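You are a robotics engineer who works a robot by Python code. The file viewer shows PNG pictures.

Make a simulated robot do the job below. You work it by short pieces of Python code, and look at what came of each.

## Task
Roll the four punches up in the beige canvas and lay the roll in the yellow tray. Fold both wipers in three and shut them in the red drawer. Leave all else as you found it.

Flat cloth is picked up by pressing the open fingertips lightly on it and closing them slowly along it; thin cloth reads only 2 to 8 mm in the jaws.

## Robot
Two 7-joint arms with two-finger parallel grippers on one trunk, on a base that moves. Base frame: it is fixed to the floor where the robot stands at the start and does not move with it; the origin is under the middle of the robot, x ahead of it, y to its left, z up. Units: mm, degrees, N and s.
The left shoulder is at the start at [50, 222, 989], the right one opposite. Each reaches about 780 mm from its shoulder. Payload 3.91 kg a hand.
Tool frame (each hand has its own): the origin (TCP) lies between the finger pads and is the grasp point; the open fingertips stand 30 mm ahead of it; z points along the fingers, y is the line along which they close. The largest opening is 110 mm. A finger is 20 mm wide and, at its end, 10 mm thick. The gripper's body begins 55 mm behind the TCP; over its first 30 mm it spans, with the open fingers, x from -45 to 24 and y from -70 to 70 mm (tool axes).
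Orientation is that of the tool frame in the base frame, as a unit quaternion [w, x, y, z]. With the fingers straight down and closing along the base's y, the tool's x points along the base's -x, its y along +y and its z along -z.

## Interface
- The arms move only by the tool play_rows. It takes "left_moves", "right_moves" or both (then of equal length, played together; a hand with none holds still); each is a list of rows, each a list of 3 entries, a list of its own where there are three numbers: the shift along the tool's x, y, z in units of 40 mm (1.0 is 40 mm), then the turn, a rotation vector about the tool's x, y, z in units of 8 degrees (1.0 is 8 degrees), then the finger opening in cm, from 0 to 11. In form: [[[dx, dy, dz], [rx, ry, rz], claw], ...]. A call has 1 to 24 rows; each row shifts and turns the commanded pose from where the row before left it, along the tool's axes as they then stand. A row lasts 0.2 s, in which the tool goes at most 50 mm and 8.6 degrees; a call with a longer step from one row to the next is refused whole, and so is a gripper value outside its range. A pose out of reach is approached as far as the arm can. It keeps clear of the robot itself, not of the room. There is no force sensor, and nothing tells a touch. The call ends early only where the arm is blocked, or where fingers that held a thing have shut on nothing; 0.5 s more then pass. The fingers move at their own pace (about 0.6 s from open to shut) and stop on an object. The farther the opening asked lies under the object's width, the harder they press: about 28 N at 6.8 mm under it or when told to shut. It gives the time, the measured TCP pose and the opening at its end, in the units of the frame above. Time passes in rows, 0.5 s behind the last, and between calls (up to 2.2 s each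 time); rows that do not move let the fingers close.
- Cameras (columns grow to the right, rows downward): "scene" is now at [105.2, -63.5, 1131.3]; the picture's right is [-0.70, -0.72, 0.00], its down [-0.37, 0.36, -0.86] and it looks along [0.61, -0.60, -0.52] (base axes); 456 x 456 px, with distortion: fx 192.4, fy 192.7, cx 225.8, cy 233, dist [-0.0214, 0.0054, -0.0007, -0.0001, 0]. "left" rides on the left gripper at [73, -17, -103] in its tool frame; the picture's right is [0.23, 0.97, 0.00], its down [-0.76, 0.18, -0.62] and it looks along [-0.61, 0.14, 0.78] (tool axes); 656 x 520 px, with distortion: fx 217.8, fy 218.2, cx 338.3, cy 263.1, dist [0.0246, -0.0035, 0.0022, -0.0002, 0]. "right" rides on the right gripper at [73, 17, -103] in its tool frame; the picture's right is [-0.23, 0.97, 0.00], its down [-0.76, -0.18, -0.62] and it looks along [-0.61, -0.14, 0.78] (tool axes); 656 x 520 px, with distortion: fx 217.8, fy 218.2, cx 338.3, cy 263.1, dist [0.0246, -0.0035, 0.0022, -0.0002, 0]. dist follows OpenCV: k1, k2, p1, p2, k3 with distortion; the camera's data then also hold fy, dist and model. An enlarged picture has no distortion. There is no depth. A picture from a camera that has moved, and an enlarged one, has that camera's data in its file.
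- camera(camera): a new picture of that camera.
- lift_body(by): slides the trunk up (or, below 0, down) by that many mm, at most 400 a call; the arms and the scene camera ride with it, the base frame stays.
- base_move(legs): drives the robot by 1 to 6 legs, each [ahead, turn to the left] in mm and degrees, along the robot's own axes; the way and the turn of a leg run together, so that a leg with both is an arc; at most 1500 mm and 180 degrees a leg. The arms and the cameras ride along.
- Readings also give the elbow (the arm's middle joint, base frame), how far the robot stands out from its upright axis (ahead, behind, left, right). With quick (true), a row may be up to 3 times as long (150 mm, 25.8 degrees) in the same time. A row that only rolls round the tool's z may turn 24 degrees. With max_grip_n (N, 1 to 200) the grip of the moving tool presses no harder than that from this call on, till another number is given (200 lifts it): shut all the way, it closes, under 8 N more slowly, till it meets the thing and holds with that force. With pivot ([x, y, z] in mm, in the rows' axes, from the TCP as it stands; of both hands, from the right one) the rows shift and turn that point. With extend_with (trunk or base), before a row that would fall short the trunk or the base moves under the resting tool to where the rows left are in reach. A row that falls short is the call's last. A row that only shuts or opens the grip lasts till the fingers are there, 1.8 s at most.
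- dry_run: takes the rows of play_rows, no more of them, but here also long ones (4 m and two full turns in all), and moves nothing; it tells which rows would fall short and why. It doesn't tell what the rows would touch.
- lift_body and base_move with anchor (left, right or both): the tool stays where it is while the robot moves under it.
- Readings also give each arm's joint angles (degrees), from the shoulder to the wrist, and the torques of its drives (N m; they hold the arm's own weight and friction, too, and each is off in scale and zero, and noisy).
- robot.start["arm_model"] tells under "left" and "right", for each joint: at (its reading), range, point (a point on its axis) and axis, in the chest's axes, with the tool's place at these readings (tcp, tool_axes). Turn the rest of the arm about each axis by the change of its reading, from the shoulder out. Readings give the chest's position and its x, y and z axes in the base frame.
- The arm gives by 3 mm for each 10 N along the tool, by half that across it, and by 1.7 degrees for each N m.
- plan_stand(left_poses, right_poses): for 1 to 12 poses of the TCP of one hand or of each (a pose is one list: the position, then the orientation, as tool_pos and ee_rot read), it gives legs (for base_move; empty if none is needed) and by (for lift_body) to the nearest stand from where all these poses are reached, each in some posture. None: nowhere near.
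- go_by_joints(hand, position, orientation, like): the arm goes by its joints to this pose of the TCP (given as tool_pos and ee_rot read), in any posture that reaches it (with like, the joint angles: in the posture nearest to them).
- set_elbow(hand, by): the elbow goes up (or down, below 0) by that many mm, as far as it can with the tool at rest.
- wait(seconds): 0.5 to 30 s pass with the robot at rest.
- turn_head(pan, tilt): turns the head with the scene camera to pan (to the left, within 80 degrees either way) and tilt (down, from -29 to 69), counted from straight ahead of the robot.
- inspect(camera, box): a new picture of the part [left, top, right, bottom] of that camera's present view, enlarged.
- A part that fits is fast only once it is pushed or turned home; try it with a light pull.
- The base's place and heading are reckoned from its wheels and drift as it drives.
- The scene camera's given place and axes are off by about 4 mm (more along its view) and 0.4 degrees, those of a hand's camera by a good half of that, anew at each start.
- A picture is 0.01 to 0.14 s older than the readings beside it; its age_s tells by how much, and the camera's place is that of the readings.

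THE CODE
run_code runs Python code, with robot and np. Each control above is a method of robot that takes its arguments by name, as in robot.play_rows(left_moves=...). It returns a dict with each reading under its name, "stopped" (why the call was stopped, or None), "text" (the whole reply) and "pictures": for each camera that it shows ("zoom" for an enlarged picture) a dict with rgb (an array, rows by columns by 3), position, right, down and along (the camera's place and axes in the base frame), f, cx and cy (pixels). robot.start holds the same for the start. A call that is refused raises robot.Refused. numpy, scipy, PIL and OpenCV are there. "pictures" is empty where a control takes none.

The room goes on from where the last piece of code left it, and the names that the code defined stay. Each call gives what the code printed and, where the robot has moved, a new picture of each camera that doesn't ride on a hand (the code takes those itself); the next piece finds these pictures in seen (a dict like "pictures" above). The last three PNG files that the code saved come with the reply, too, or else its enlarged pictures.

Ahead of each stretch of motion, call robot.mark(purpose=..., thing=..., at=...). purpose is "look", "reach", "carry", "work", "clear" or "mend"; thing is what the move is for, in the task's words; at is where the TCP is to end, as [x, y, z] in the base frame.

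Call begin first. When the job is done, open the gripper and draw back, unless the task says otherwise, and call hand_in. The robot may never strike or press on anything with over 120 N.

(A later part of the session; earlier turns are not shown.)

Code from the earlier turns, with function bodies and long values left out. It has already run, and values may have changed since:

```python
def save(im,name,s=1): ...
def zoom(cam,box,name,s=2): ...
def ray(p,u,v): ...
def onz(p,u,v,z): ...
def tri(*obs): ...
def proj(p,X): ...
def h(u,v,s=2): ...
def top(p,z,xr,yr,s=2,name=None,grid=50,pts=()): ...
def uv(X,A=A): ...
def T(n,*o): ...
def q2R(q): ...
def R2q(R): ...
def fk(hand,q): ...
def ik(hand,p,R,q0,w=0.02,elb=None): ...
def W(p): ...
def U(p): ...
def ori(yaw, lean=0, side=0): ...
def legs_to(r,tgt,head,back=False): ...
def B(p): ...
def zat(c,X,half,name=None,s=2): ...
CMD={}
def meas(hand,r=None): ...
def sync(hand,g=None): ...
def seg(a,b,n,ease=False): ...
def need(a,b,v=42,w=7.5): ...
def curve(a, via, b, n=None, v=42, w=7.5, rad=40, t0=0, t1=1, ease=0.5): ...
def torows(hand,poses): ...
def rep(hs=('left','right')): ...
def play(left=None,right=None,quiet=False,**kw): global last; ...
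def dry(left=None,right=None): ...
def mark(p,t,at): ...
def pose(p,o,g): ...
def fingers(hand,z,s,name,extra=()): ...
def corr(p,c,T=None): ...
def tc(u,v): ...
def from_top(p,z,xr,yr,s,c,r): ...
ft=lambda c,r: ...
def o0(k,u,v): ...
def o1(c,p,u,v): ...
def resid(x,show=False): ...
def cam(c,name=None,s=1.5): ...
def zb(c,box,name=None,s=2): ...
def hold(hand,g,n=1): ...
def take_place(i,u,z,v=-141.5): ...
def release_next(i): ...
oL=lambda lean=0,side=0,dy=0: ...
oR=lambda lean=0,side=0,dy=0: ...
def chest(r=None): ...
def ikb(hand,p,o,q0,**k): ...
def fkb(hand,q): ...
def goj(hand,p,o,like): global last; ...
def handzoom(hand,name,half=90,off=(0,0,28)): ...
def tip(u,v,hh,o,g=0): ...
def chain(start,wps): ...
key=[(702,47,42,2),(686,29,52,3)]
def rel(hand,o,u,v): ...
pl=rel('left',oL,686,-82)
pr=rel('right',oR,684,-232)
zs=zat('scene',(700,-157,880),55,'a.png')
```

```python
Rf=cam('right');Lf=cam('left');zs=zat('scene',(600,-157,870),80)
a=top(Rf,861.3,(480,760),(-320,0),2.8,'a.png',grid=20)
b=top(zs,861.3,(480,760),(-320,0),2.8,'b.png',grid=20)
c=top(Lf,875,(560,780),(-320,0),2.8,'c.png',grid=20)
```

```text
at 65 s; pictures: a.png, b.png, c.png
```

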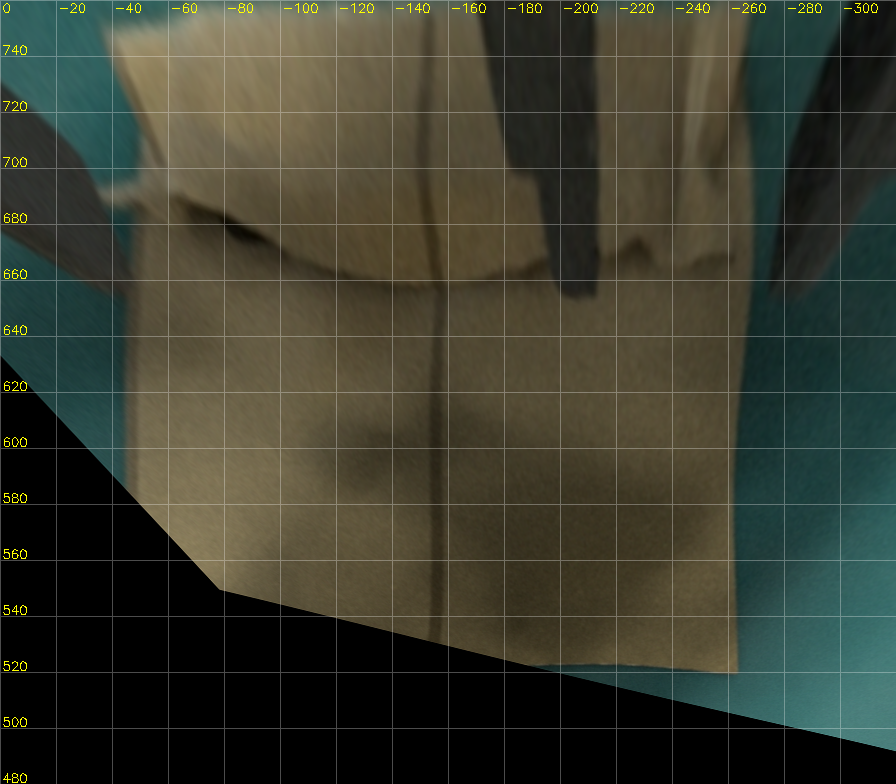

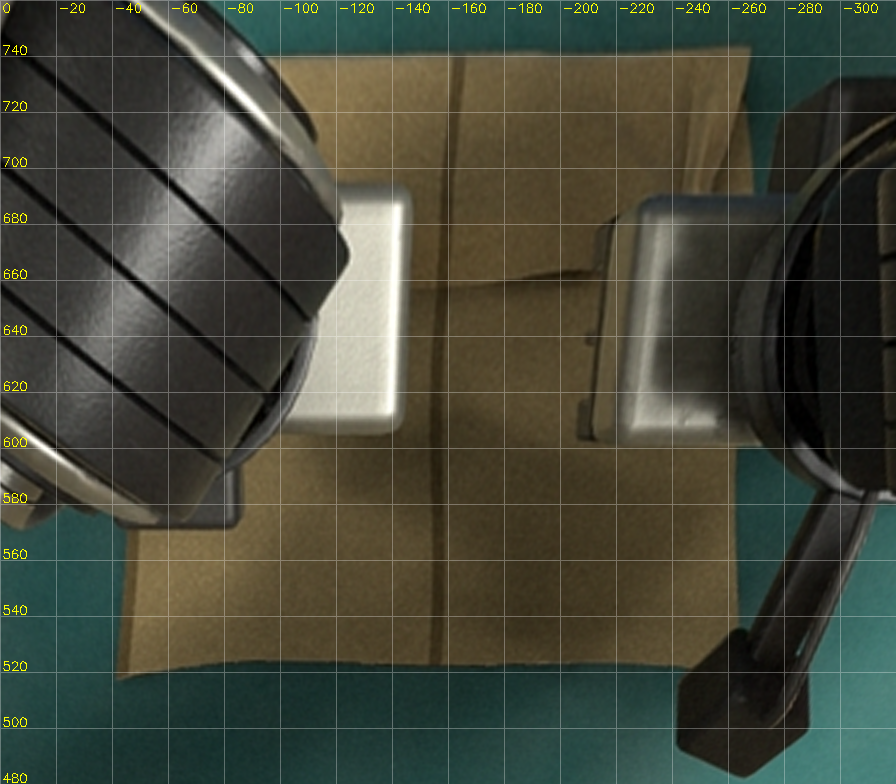

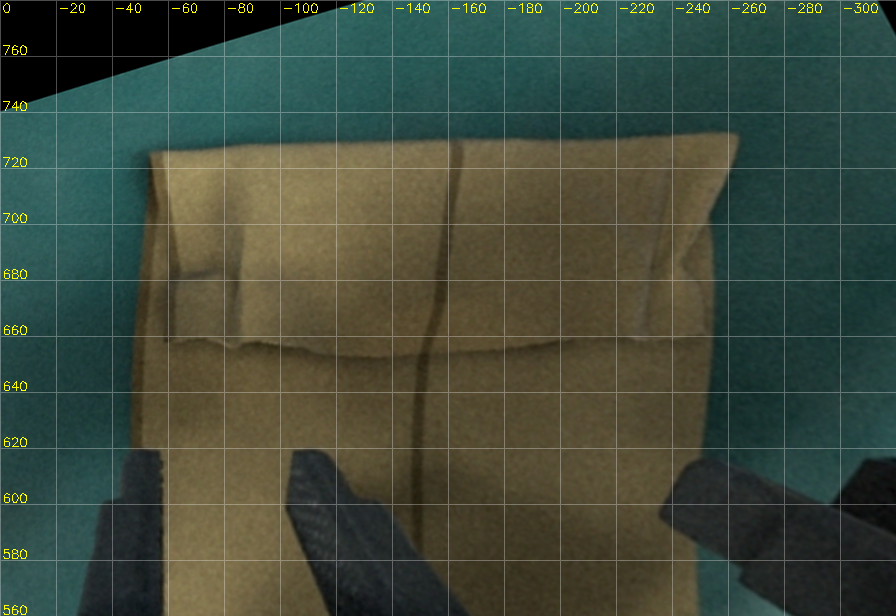

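```python
mark('reach','beige canvas',(527,-68.5,890))
pl=curve(CMD['left'],[tip(540,-68.5,35,oL(12))[0]],tip(534,-68.5,7,oL(12),36),n=5,rad=25);pl+=seg(pl[-1],tip(534,-68.5,-0.5,oL(12),36),2)
pr=curve(CMD['right'],[tip(540,-237,35,oR(12))[0]],tip(535,-237,7,oR(12),36),n=5,rad=25);pr+=seg(pr[-1],tip(535,-237,-0.5,oR(12),36),2)
dry(left=pl,right=pr)
play(left=pl,right=pr)
handzoom('left','b.png');handzoom('right','c.png');
```

```text
7 rows: every row is in reach
left at [527.2 -68.5 892.9] err [-0.6  0.   2.8] [-0.1 -0.4 -0. ] w 36.2 q [99.4, 11.8, -123.3, 127.8, -114.7, 65.7, 122.3] tq [6.0, -0.41, 2.94, 0.47, 0.05, -0.34, 0.03] elb [ 581.  160. 1227.]
right at [ 528.1 -236.6  892.6] err [-0.7  0.4  2.5] [ 0.2 -0.4  0.1] w 36.0 q [83.2, 42.2, -112.5, 138.0, 53.5, -78.4, 102.3] tq [7.31, -0.67, 2.35, 1.54, 0.15, 0.31, 0.04] elb [ 517. -515. 1154.]
t 66.3 chest [ 236.8 -104.9 1189.6] stopped None
at 66 s; pictures: scene, b.png, c.png
```

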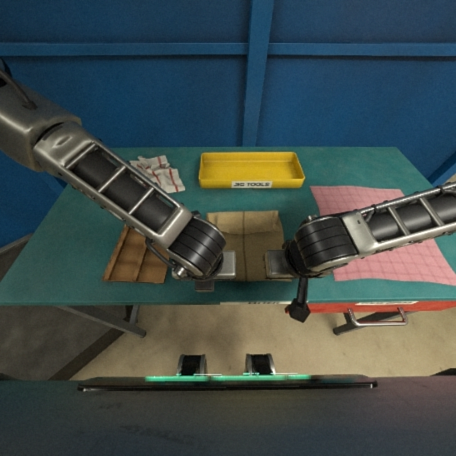

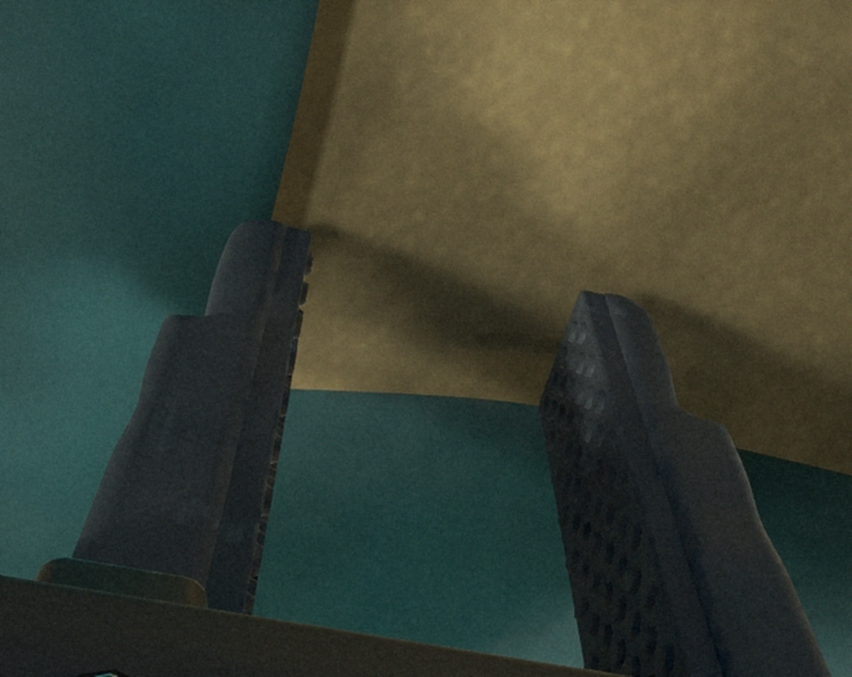

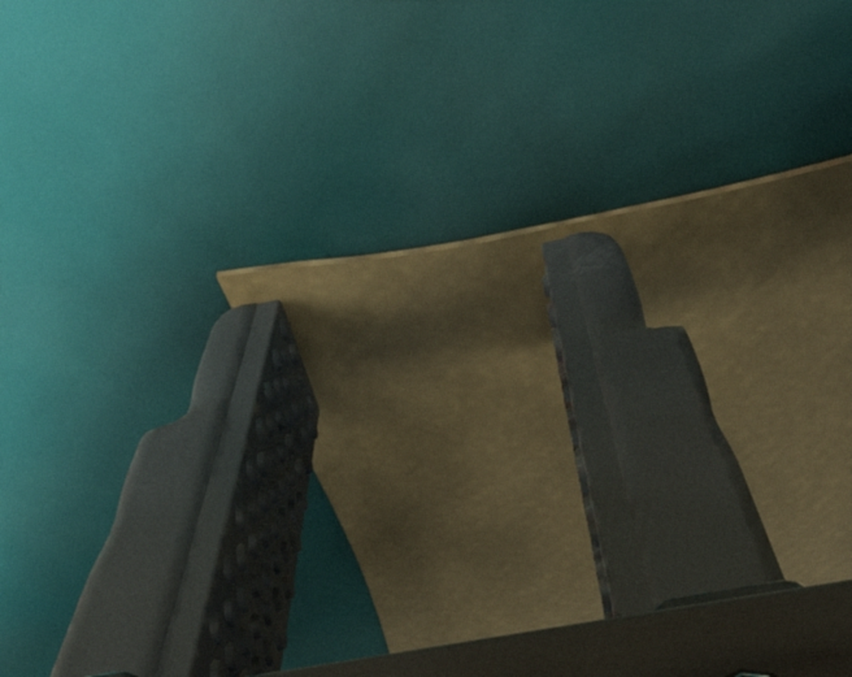

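```python
mark('work','beige canvas',(528,-82,890))
pl=seg(CMD['left'],tip(535,-82,-0.5,oL(12),0),7)
pr=seg(CMD['right'],tip(536,-223.5,-0.5,oR(12),0),7)
play(left=pl+[pl[-1]],right=pr+[pr[-1]])
handzoom('left','b.png');handzoom('right','c.png');
```

```text
left at [527.8 -81.1 892.9] err [-1.   0.9  2.8] [-0.1 -0.1  0.2] w 7.8 q [98.9, 9.8, -121.9, 125.9, -113.1, 66.3, 122.3] tq [6.2, -0.31, 3.35, 0.78, 0.02, -0.3, -0.01] elb [ 583.  150. 1224.]
right at [ 528.9 -223.6  892.5] err [-0.9 -0.1  2.4] [ 0.2 -0.1  0.1] w 2.7 q [83.6, 38.8, -112.2, 136.8, 54.9, -78.7, 104.2] tq [7.51, -0.83, 3.0, 1.23, 0.01, 0.33, 0.02] elb [ 527. -500. 1154.]
t 68.0 chest [ 237.2 -105.  1188.8] stopped None
at 68 s; pictures: scene, b.png, c.png
```

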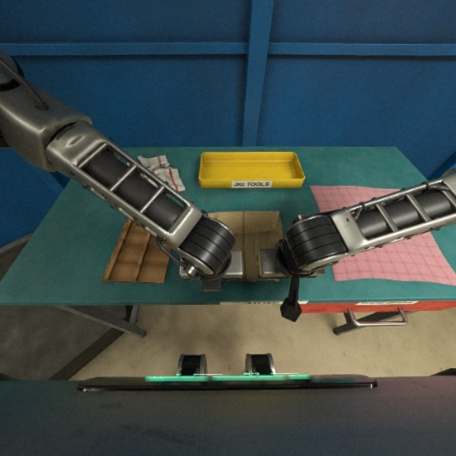

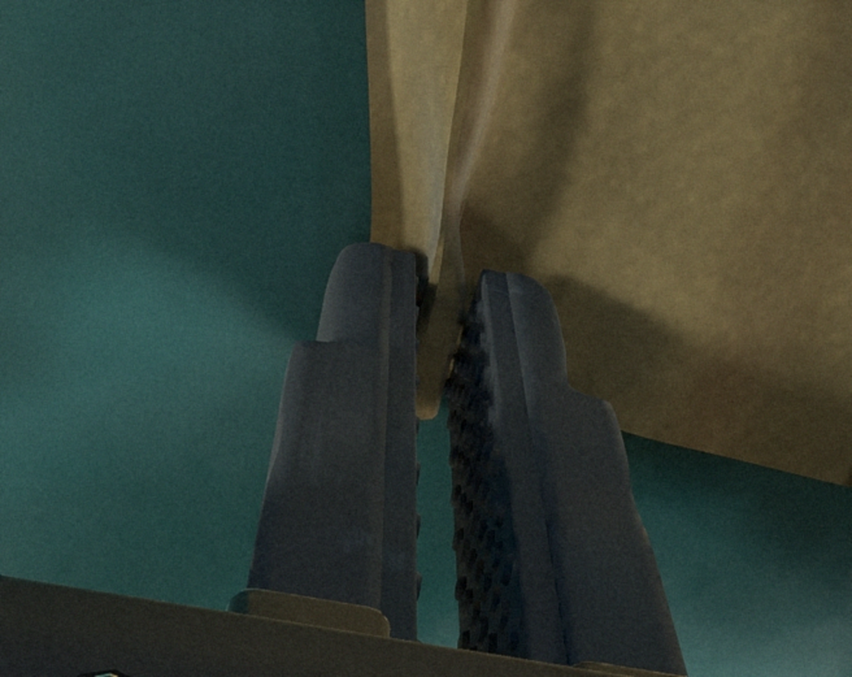

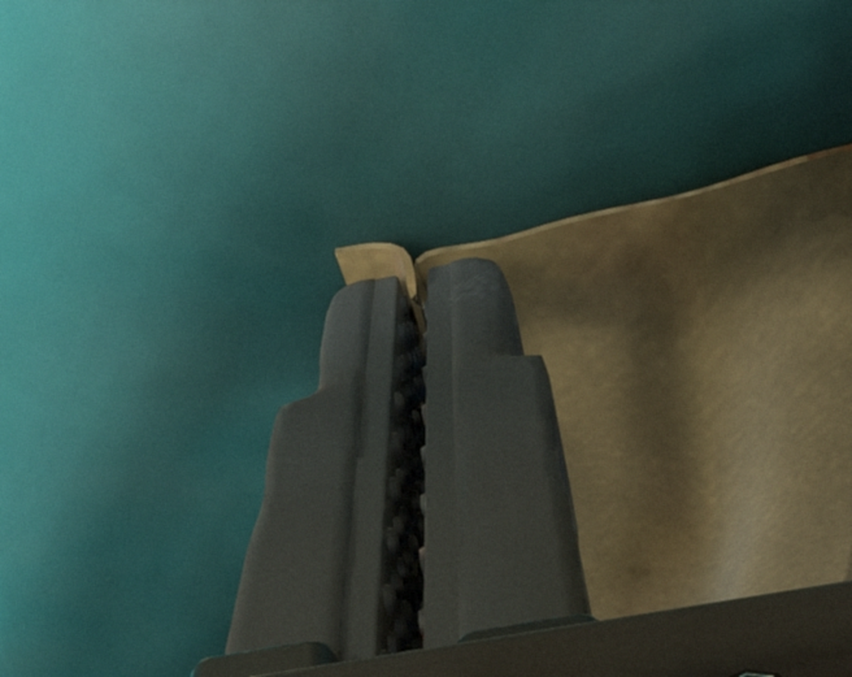

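```python
key=[(538,12,11,1),(552,52,9,2),(592,96,5,2),(660,121,0,3),(722,106,-5,3),(760,68,-9,3)]
pl=chain(CMD['left'],[(tip(u,-82+min(i,2)*.7,hh,oL(le)),n) for i,(u,hh,le,n) in enumerate(key)])
pr=chain(CMD['right'],[(tip(u+1,-223.5-min(i,2)*2.5,hh,oR(le)),n) for i,(u,hh,le,n) in enumerate(key)])
dry(left=pl,right=pr)
mark('work','beige canvas',pl[-1][0])
play(left=pl,right=pr)
zs=zat('scene',(720,-157,880),55,'a.png')
zR=cam('right','b.png')
zL=cam('left','c.png')
```

```text
14 rows: every row is in reach
left at [763.4 -79.4 958.4] err [-1.3  1.2 -0.5] [-0.1 -0.   0.1] w 7.8 q [93.2, 3.6, -107.1, 52.4, -70.2, 84.8, 46.4] tq [14.76, 1.04, 4.09, -0.57, 0.01, 0.05, 0.05] elb [ 587.  116. 1198.]
right at [ 764.7 -228.3  958.8] err [-1.   0.2 -0.1] [-0.3 -0.1  0.2] w 2.7 q [89.7, 19.6, -98.1, 63.5, 99.4, -89.2, 42.9] tq [16.92, 0.24, 4.85, -0.23, 0.04, 0.04, 0.0] elb [ 574. -410. 1183.]
t 71.6 chest [ 237.7 -105.1 1187.2] stopped None
at 72 s; pictures: scene, a.png, b.png, c.png
```

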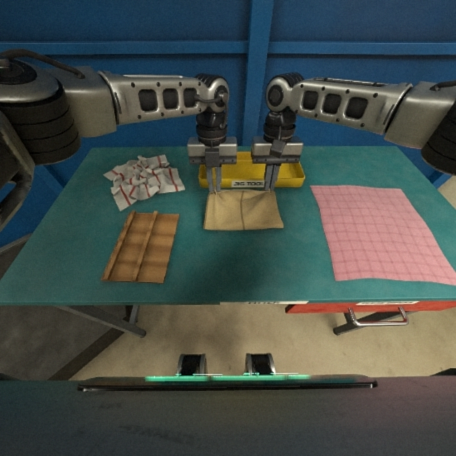

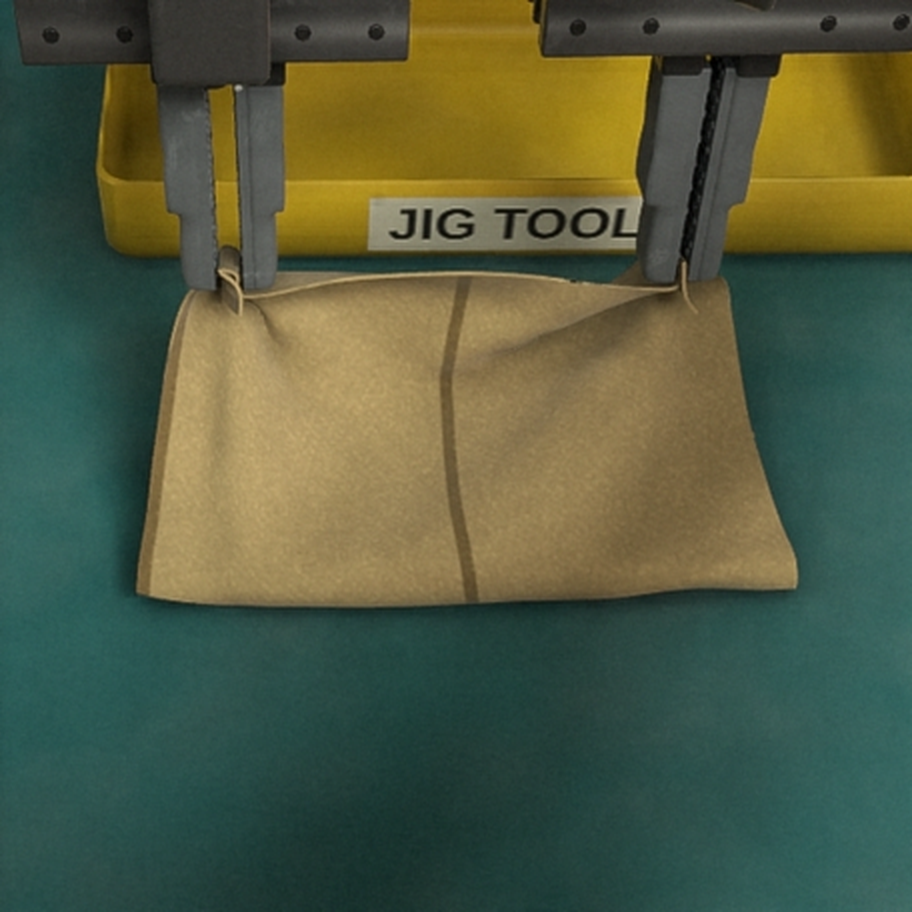

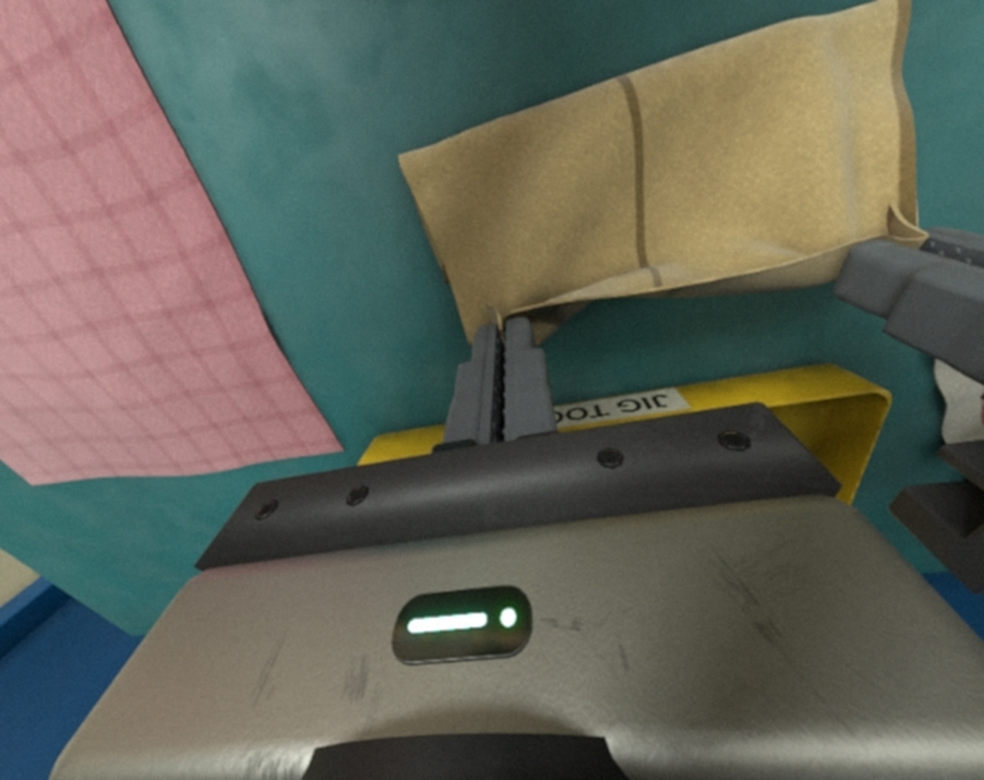

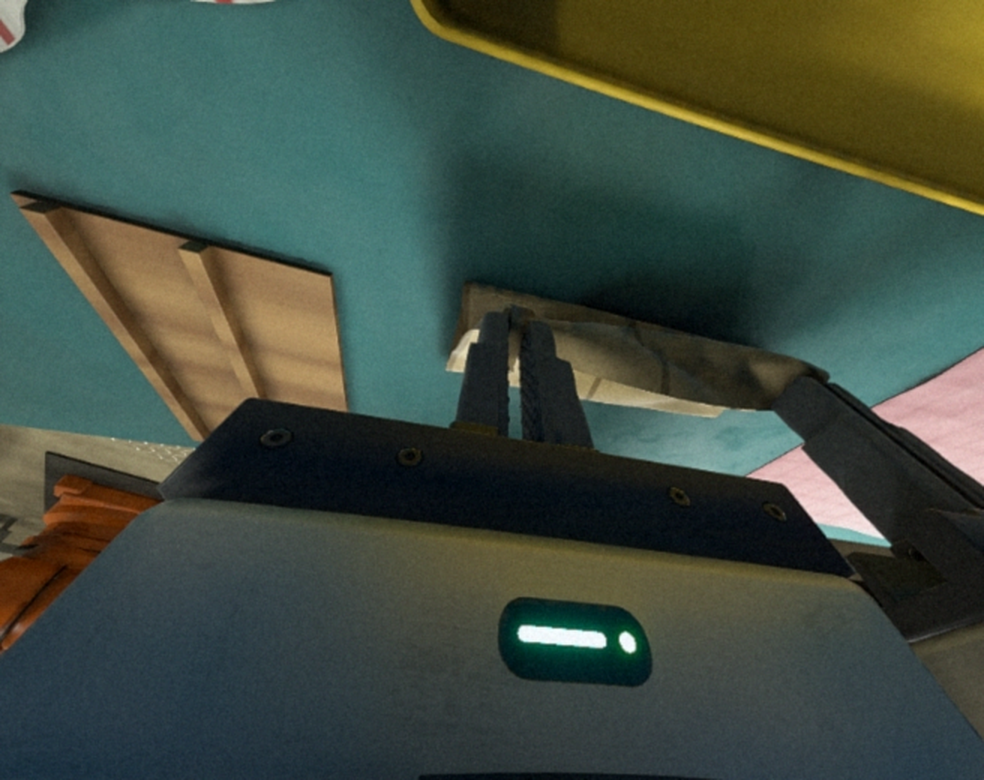

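```python
print(onz(zs,*h(470,605),868),onz(zs,*h(140,597),868),onz(zs,*h(797,586),868))
mark('clear','beige canvas',(700,-145,985))
a=CMD['left'];b=CMD['right']
pl=chain(a,[(tip(764,-79,63,oL(-9),16),1),(tip(767,-74,62,oL(-9),34),2)])
pr=chain(b,[(tip(765,-230,63,oR(-9),16),1),(tip(768,-235,62,oR(-9),34),2)])
pl+=curve(pl[-1],[(770,-60,1010)],pose((715,120,1010),oL(0),44),n=14,rad=40)
pr+=curve(pr[-1],[(765,-235,1005)],pose((703,-150,965),ori(-90),92),n=14,rad=40,ease=0.2,t0=0.08)
print(max(np.linalg.norm(r_[1])*8 for r_ in torows('right',pr)))
dry(left=pl,right=pr)
play(left=pl,right=pr)
zs=zat('scene',(720,-157,880),55,'a.png')
zR=cam('right','b.png')
zL=cam('left','c.png')
```

```text
[ 664.76616415 -158.69971729  868.        ] [669.48084852 -48.76042555 868.        ] [ 671.23439322 -268.90986525  868.        ]
7.702141501688942
17 rows: every row is in reach
left at [ 714.2  120.9 1009.3] err [-0.8  0.9 -0.7] [-0.4  0.3  0.2] w 42.8 q [106.5, 45.2, -111.3, 94.6, -78.7, 79.8, 46.6] tq [10.58, -1.32, 5.52, -0.78, 0.16, 0.13, 0.02] elb [ 505.  314. 1246.]
right at [ 702.6 -150.2  965.3] err [-0.4 -0.2  0.3] [ 0.  -0.   0.1] w 91.6 q [90.3, 19.0, -96.9, 86.7, 90.7, -83.2, -22.6] tq [15.21, -0.54, 5.6, -0.24, 0.08, 0.0, -0.03] elb [ 575. -407. 1189.]
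t 75.7 chest [ 237.8 -105.2 1189.9] stopped None
at 76 s; pictures: scene, a.png, b.png, c.png
```

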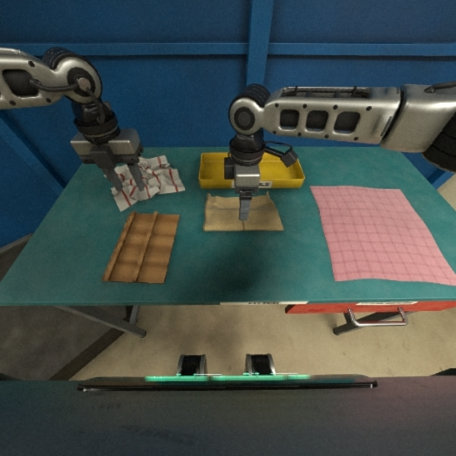

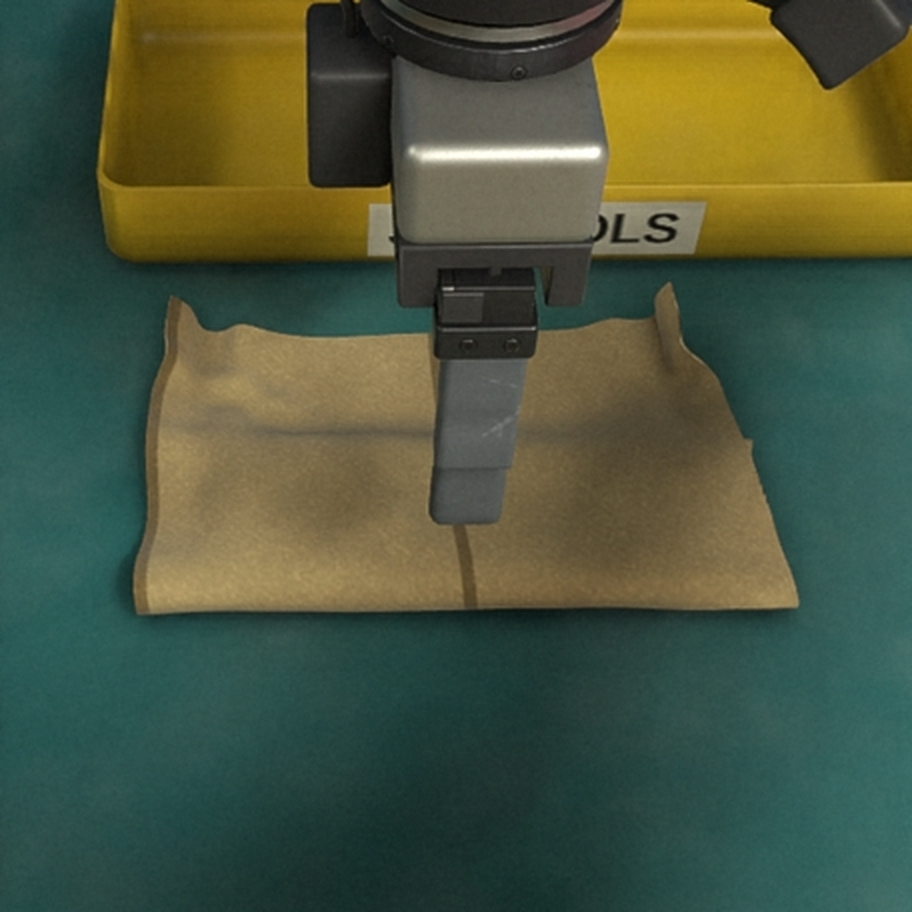

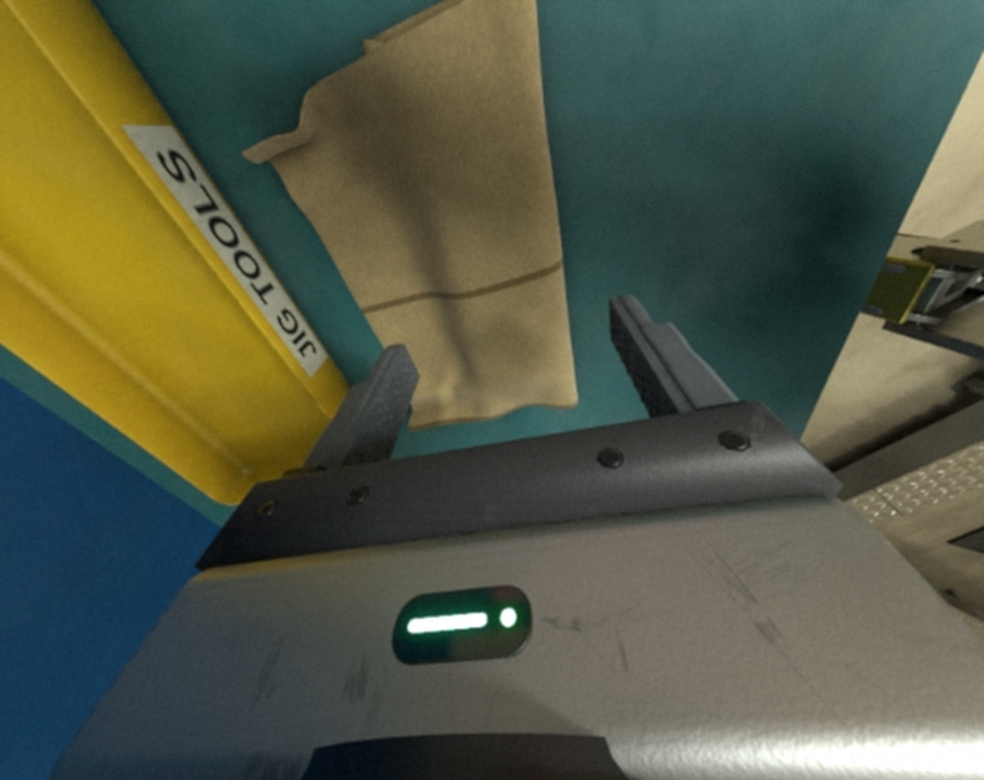

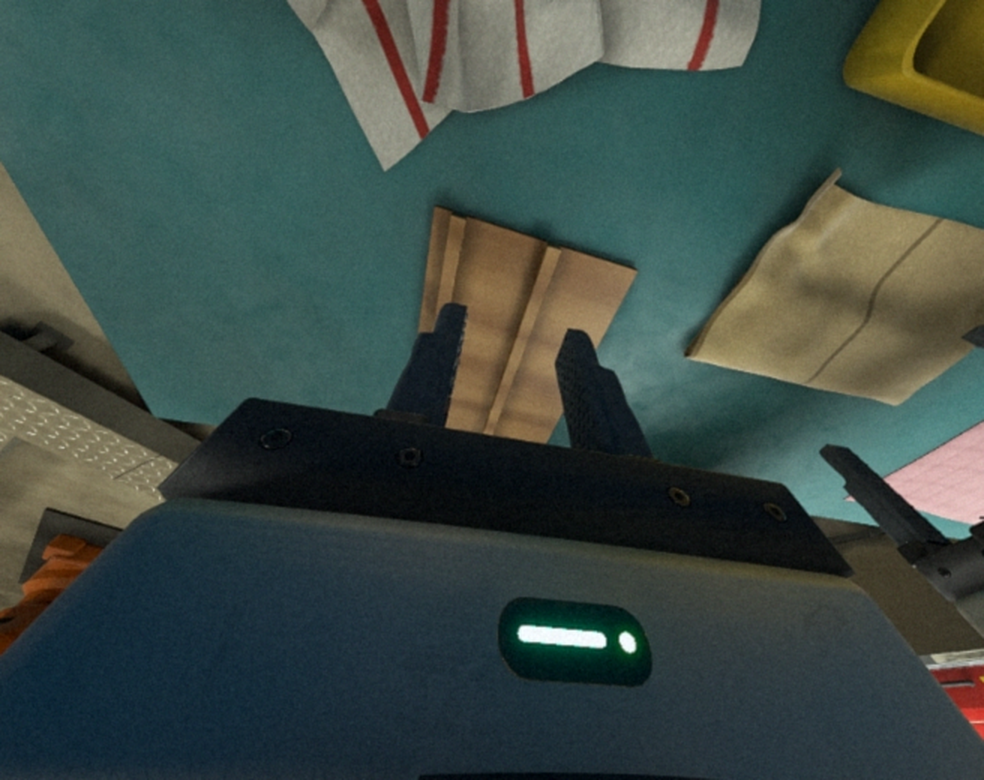

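```python
zL=zat('left',(720,-90,870),75,'a.png',1.5)
top(zR,872,(630,830),(-300,-20),3.2,'b.png',grid=20)
top(zs,872,(630,830),(-300,-20),3.2,'c.png',grid=20)
print('near',tri((zs,*h(470,606)),(zR,*h(562,264,1.5))))
print('far edge',tri((zR,*h(362,312,1.5)),(cam('left'),*h(942,219,1.5))))
```

```text
near (array([ 666.2, -157.5,  869.8]), [1.7, 1.7])
far edge (array([ 802. , -152.9,  862.8]), [1.1, 1.1])
at 76 s; pictures: a.png, b.png, c.png
```

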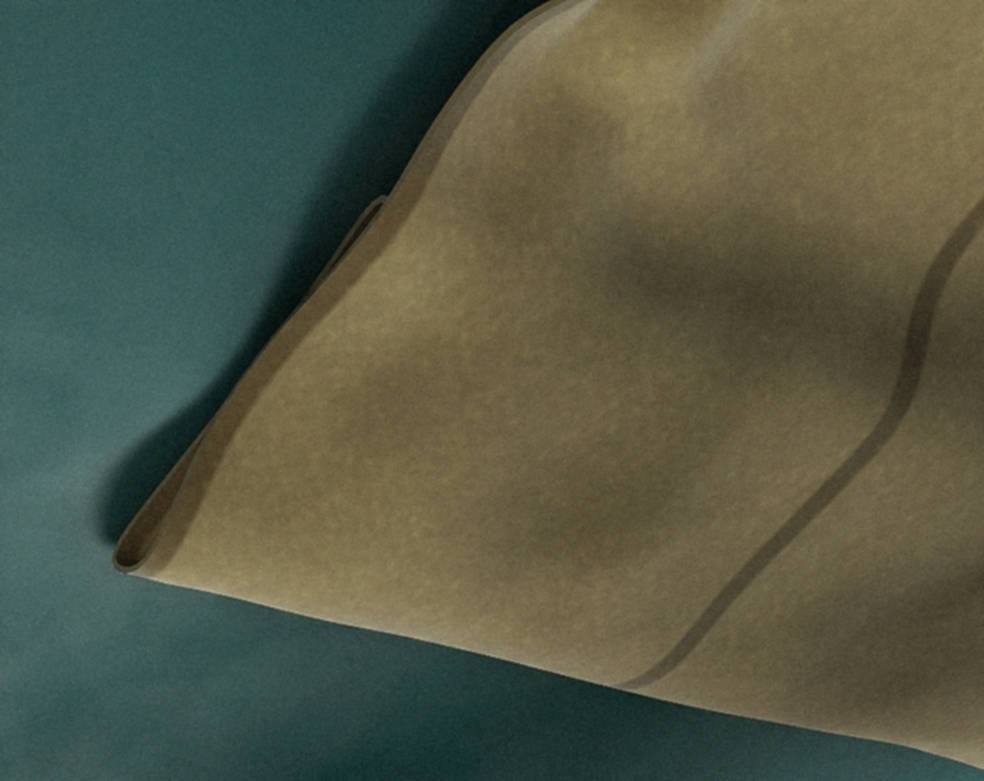

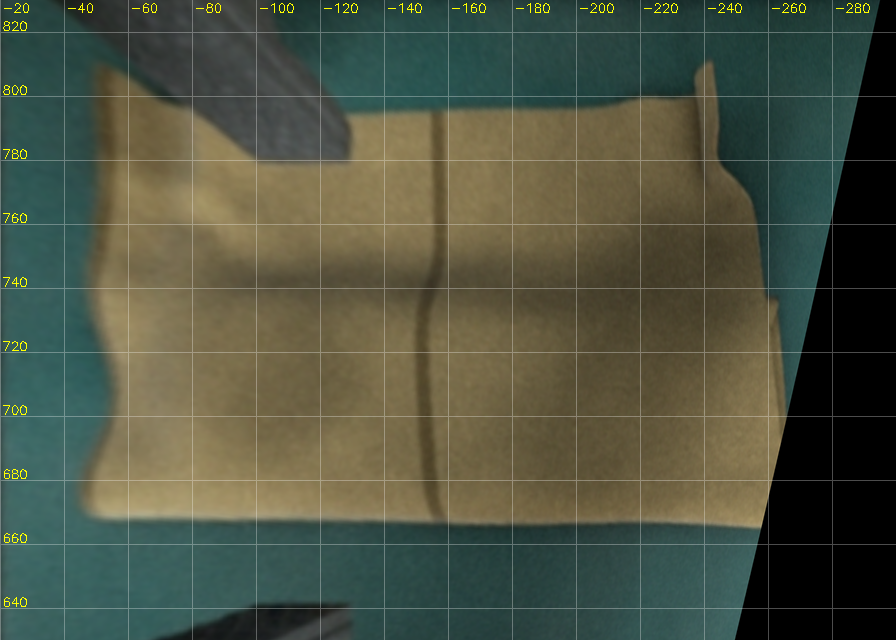

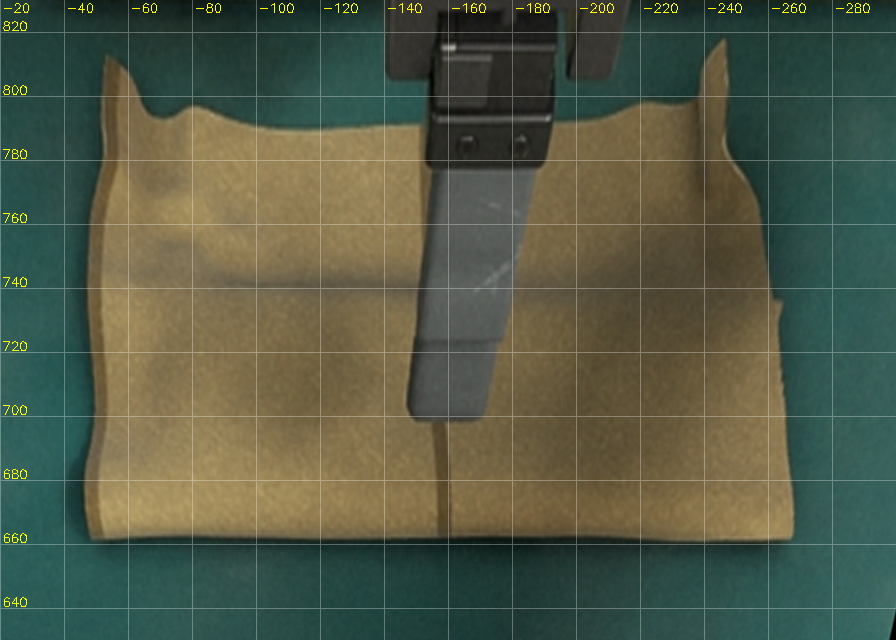

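```python
og=ori(-90)
mark('reach','roll',(702,-146,893))
pr=curve(CMD['right'],[],pose((702,-146,893),og,92),n=5)
pr+=[pose((702,-146,893),og,g) for g in (84,76,68,60,50,30,0)]
play(right=pr)
zs=zat('scene',(720,-157,880),55,'a.png')
zR=cam('right','b.png')
zL=zat('left',(720,-110,870),90,'c.png',1.5)
```

```text
right at [ 701.5 -145.6  893.4] err [-0.5  0.4  0.4] [ 0. -0. -0.] w 29.8 q [82.6, 16.9, -100.0, 83.0, 84.3, -77.2, -22.9] tq [14.96, -0.35, 5.37, 0.75, 0.1, 0.03, 0.03] elb [ 575. -397. 1149.]
t 80.2 chest [ 237.7 -105.1 1189.9] stopped None
at 83 s; pictures: scene, a.png, b.png, c.png
```

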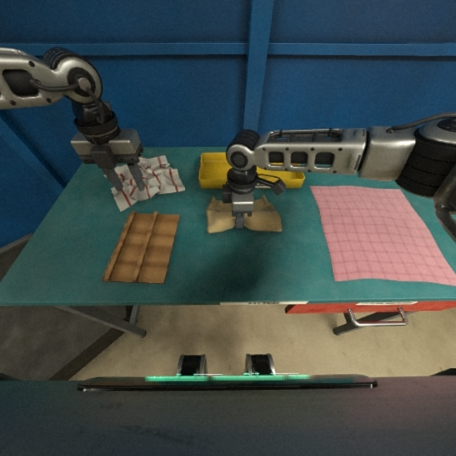

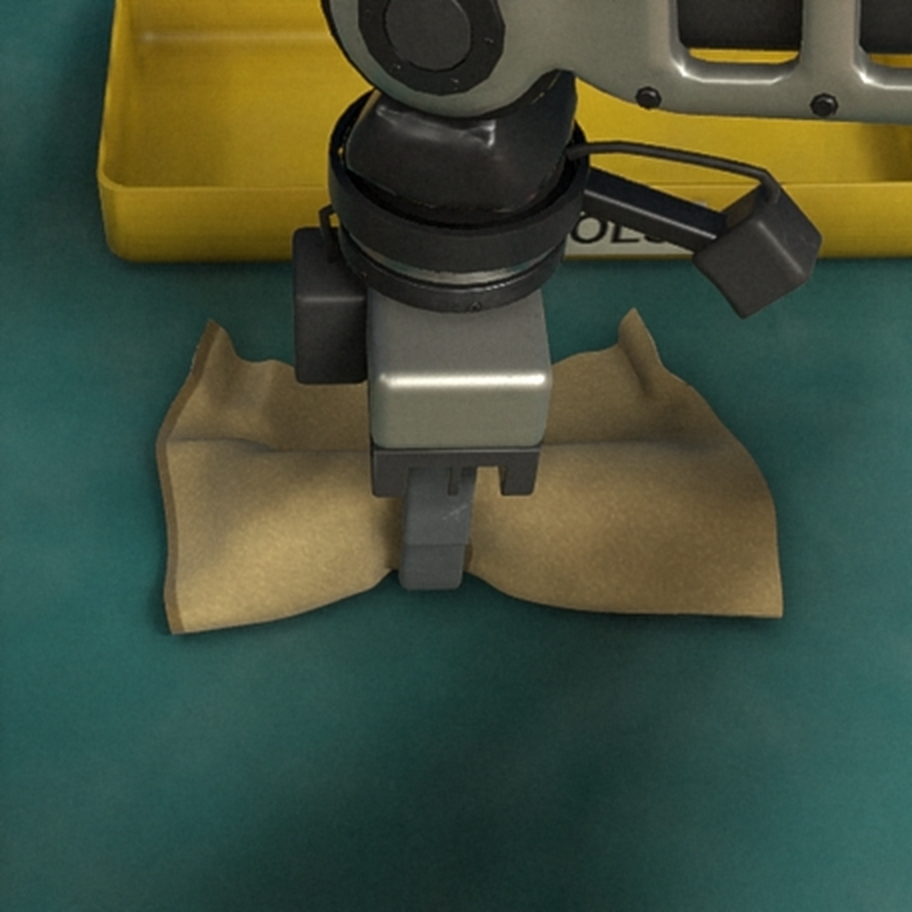

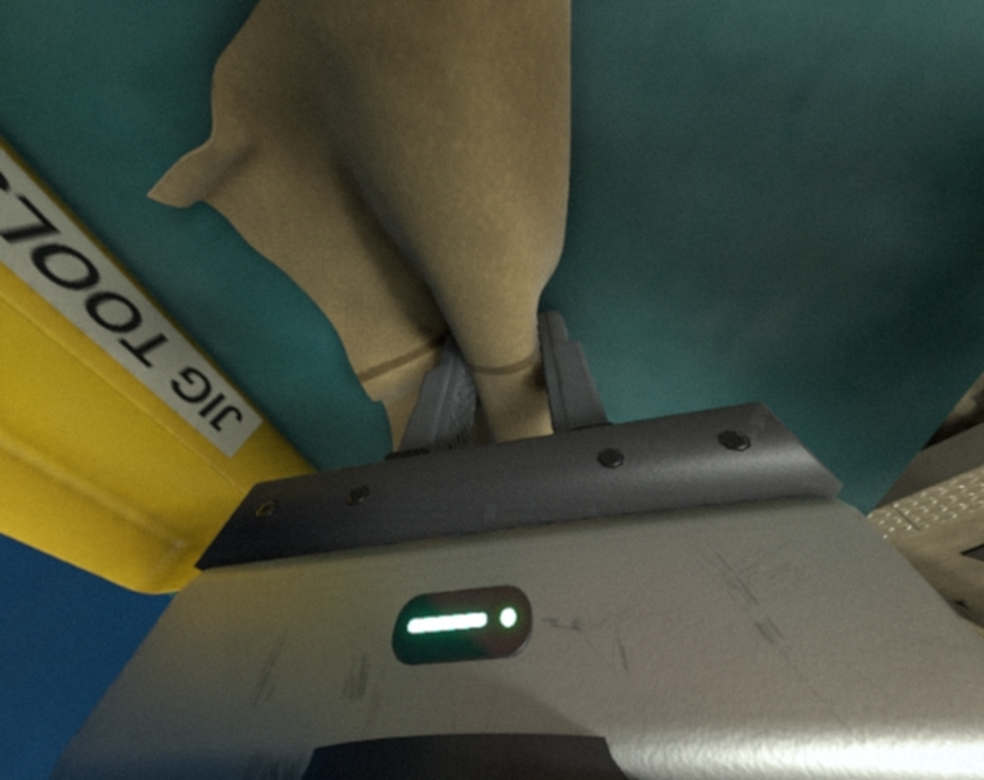

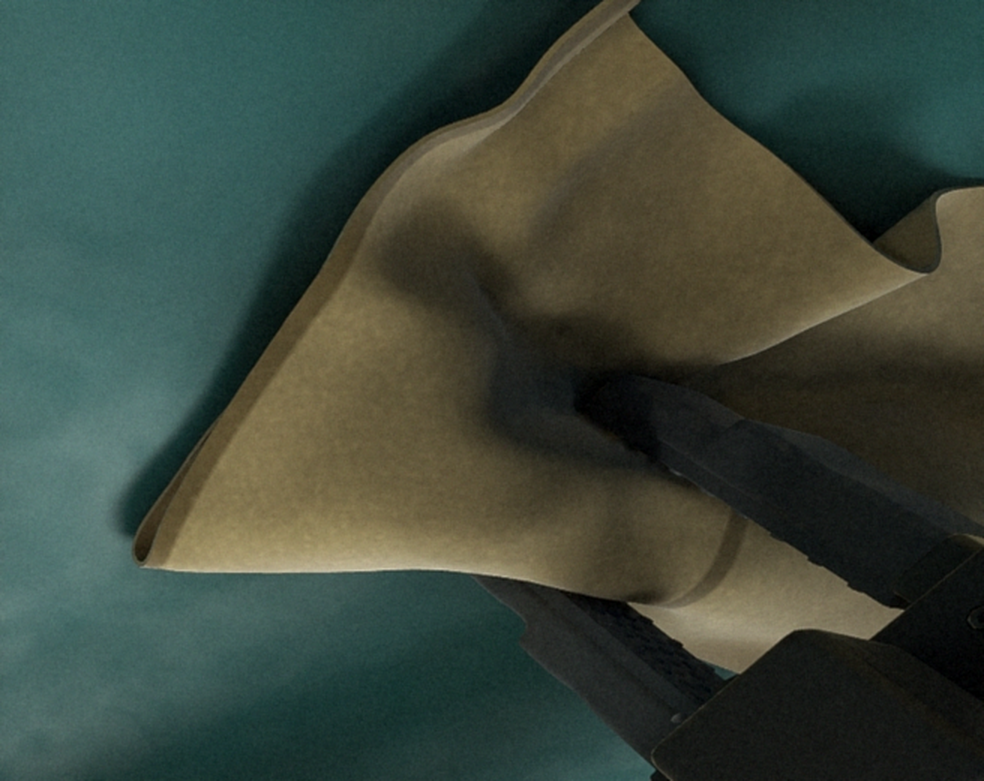

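```python
mark('carry','roll',(730,-152,975))
pr=curve(CMD['right'],[(702,-146,945)],pose((730,-152,975),og,0),n=7,rad=30,ease=0.8)
play(right=pr)
zs=zat('scene',(730,-157,930),60,'a.png')
zR=cam('right','b.png')
zL=zat('left',(730,-110,930),110,'c.png',1.5)
```

```text
right at [ 729.9 -152.2  975.3] err [-0.1 -0.2  0.3] [ 0.1  0.1 -0. ] w 29.8 q [90.5, 17.0, -95.2, 79.2, 91.6, -85.1, -28.1] tq [18.15, -0.08, 7.11, 0.03, 0.04, 0.01, -0.05] elb [ 578. -396. 1190.]
t 84.5 chest [ 238.2 -105.2 1188.8] stopped None
at 87 s; pictures: scene, a.png, b.png, c.png
```

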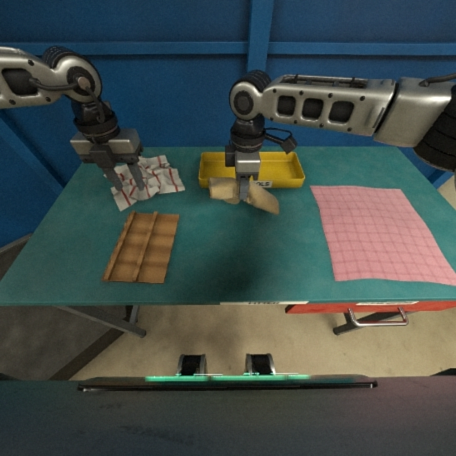

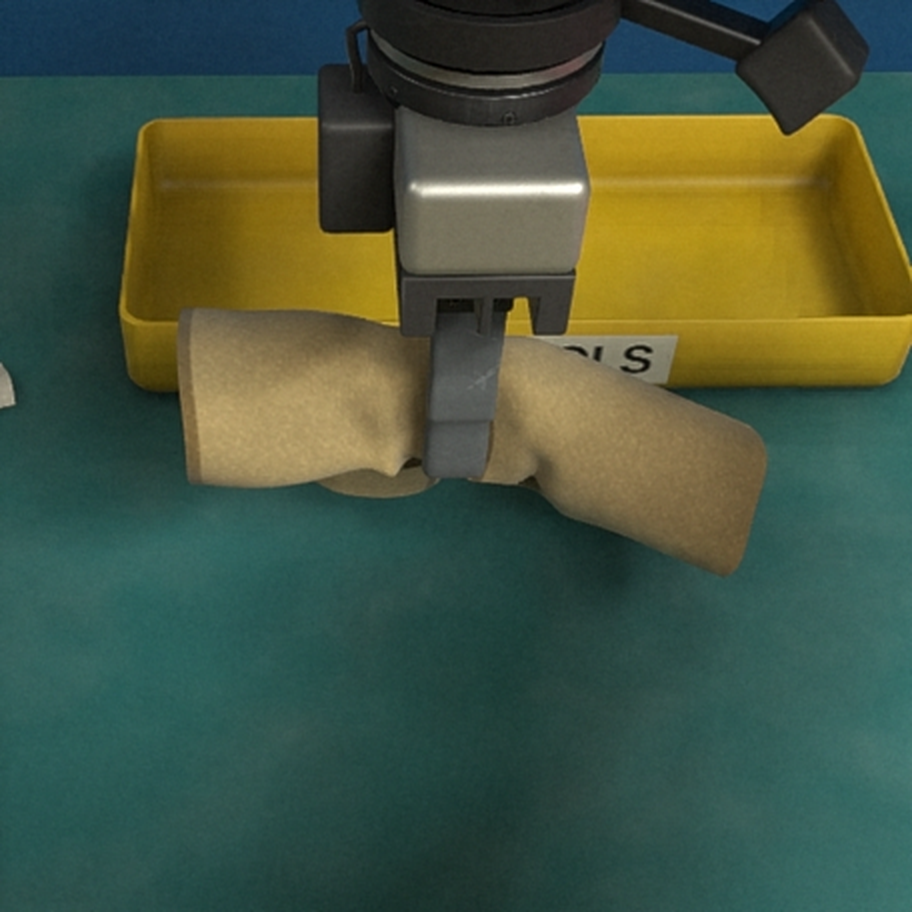

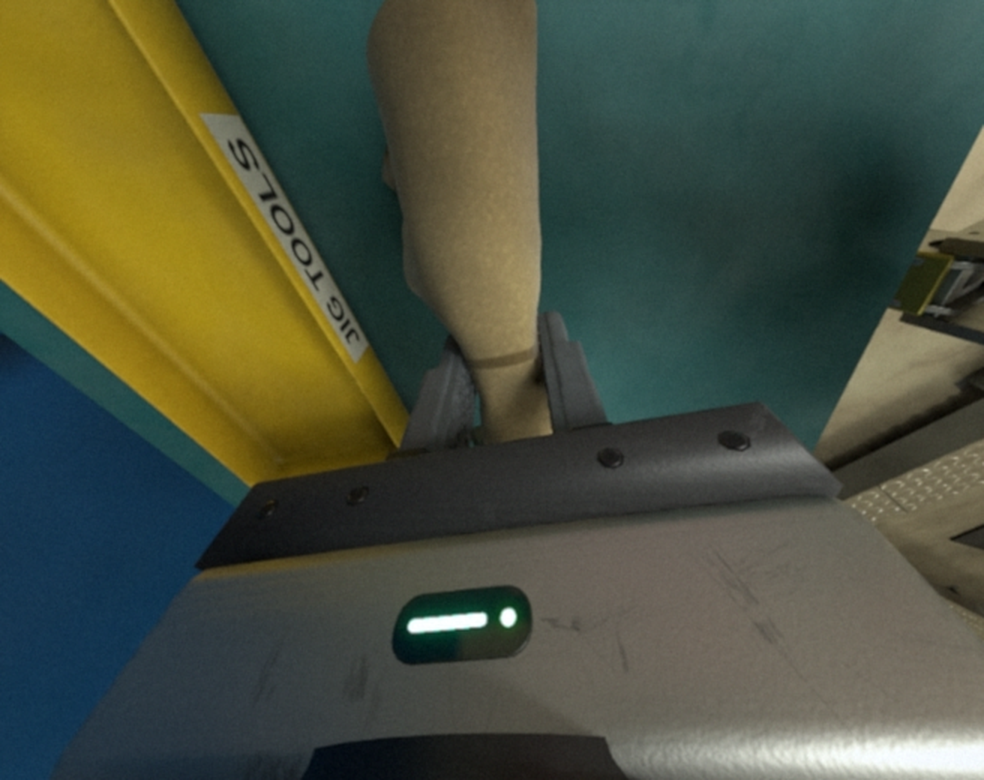

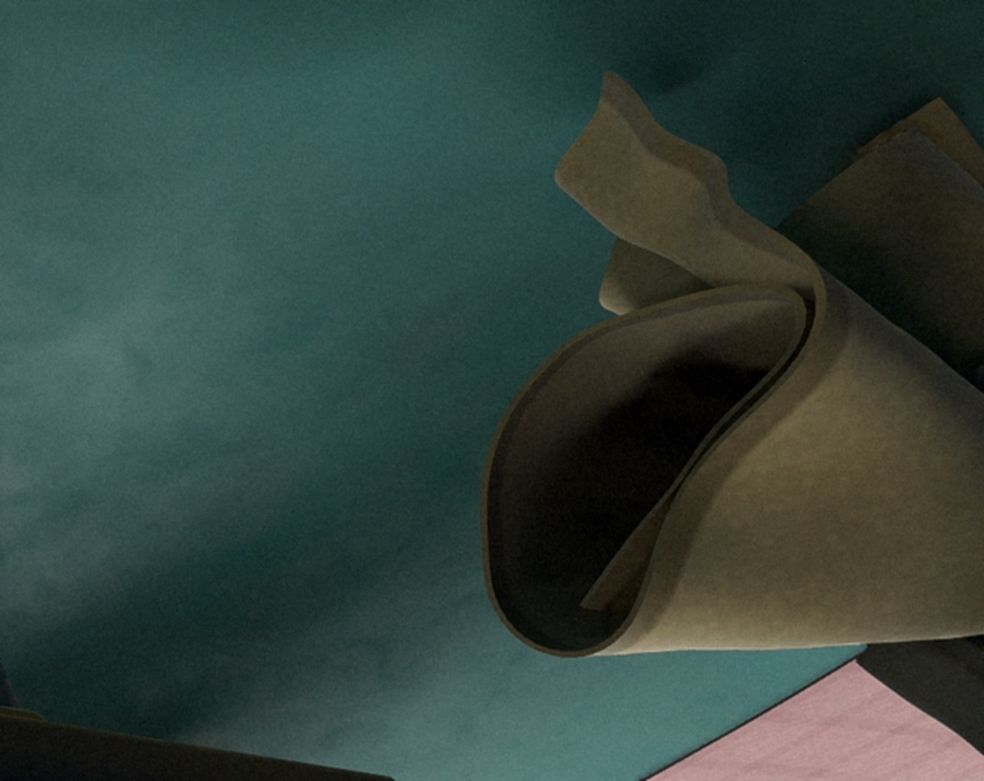

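```python
Lf=cam('left','a.png')
zL2=zb('left',[456,100,656,300],'b.png',1.5)
zs=zat('scene',(730,-200,930),35,'c.png')
print(tri((zL,*h(608,72,1.5)),(Lf,*proj(Lf,onz(zL,*h(608,72,1.5),880)))) if False else onz(zL,*h(608,72,1.5),880))
```

```text
[779.08481195 -95.36838204 880.        ]
at 87 s; pictures: a.png, b.png, c.png
```

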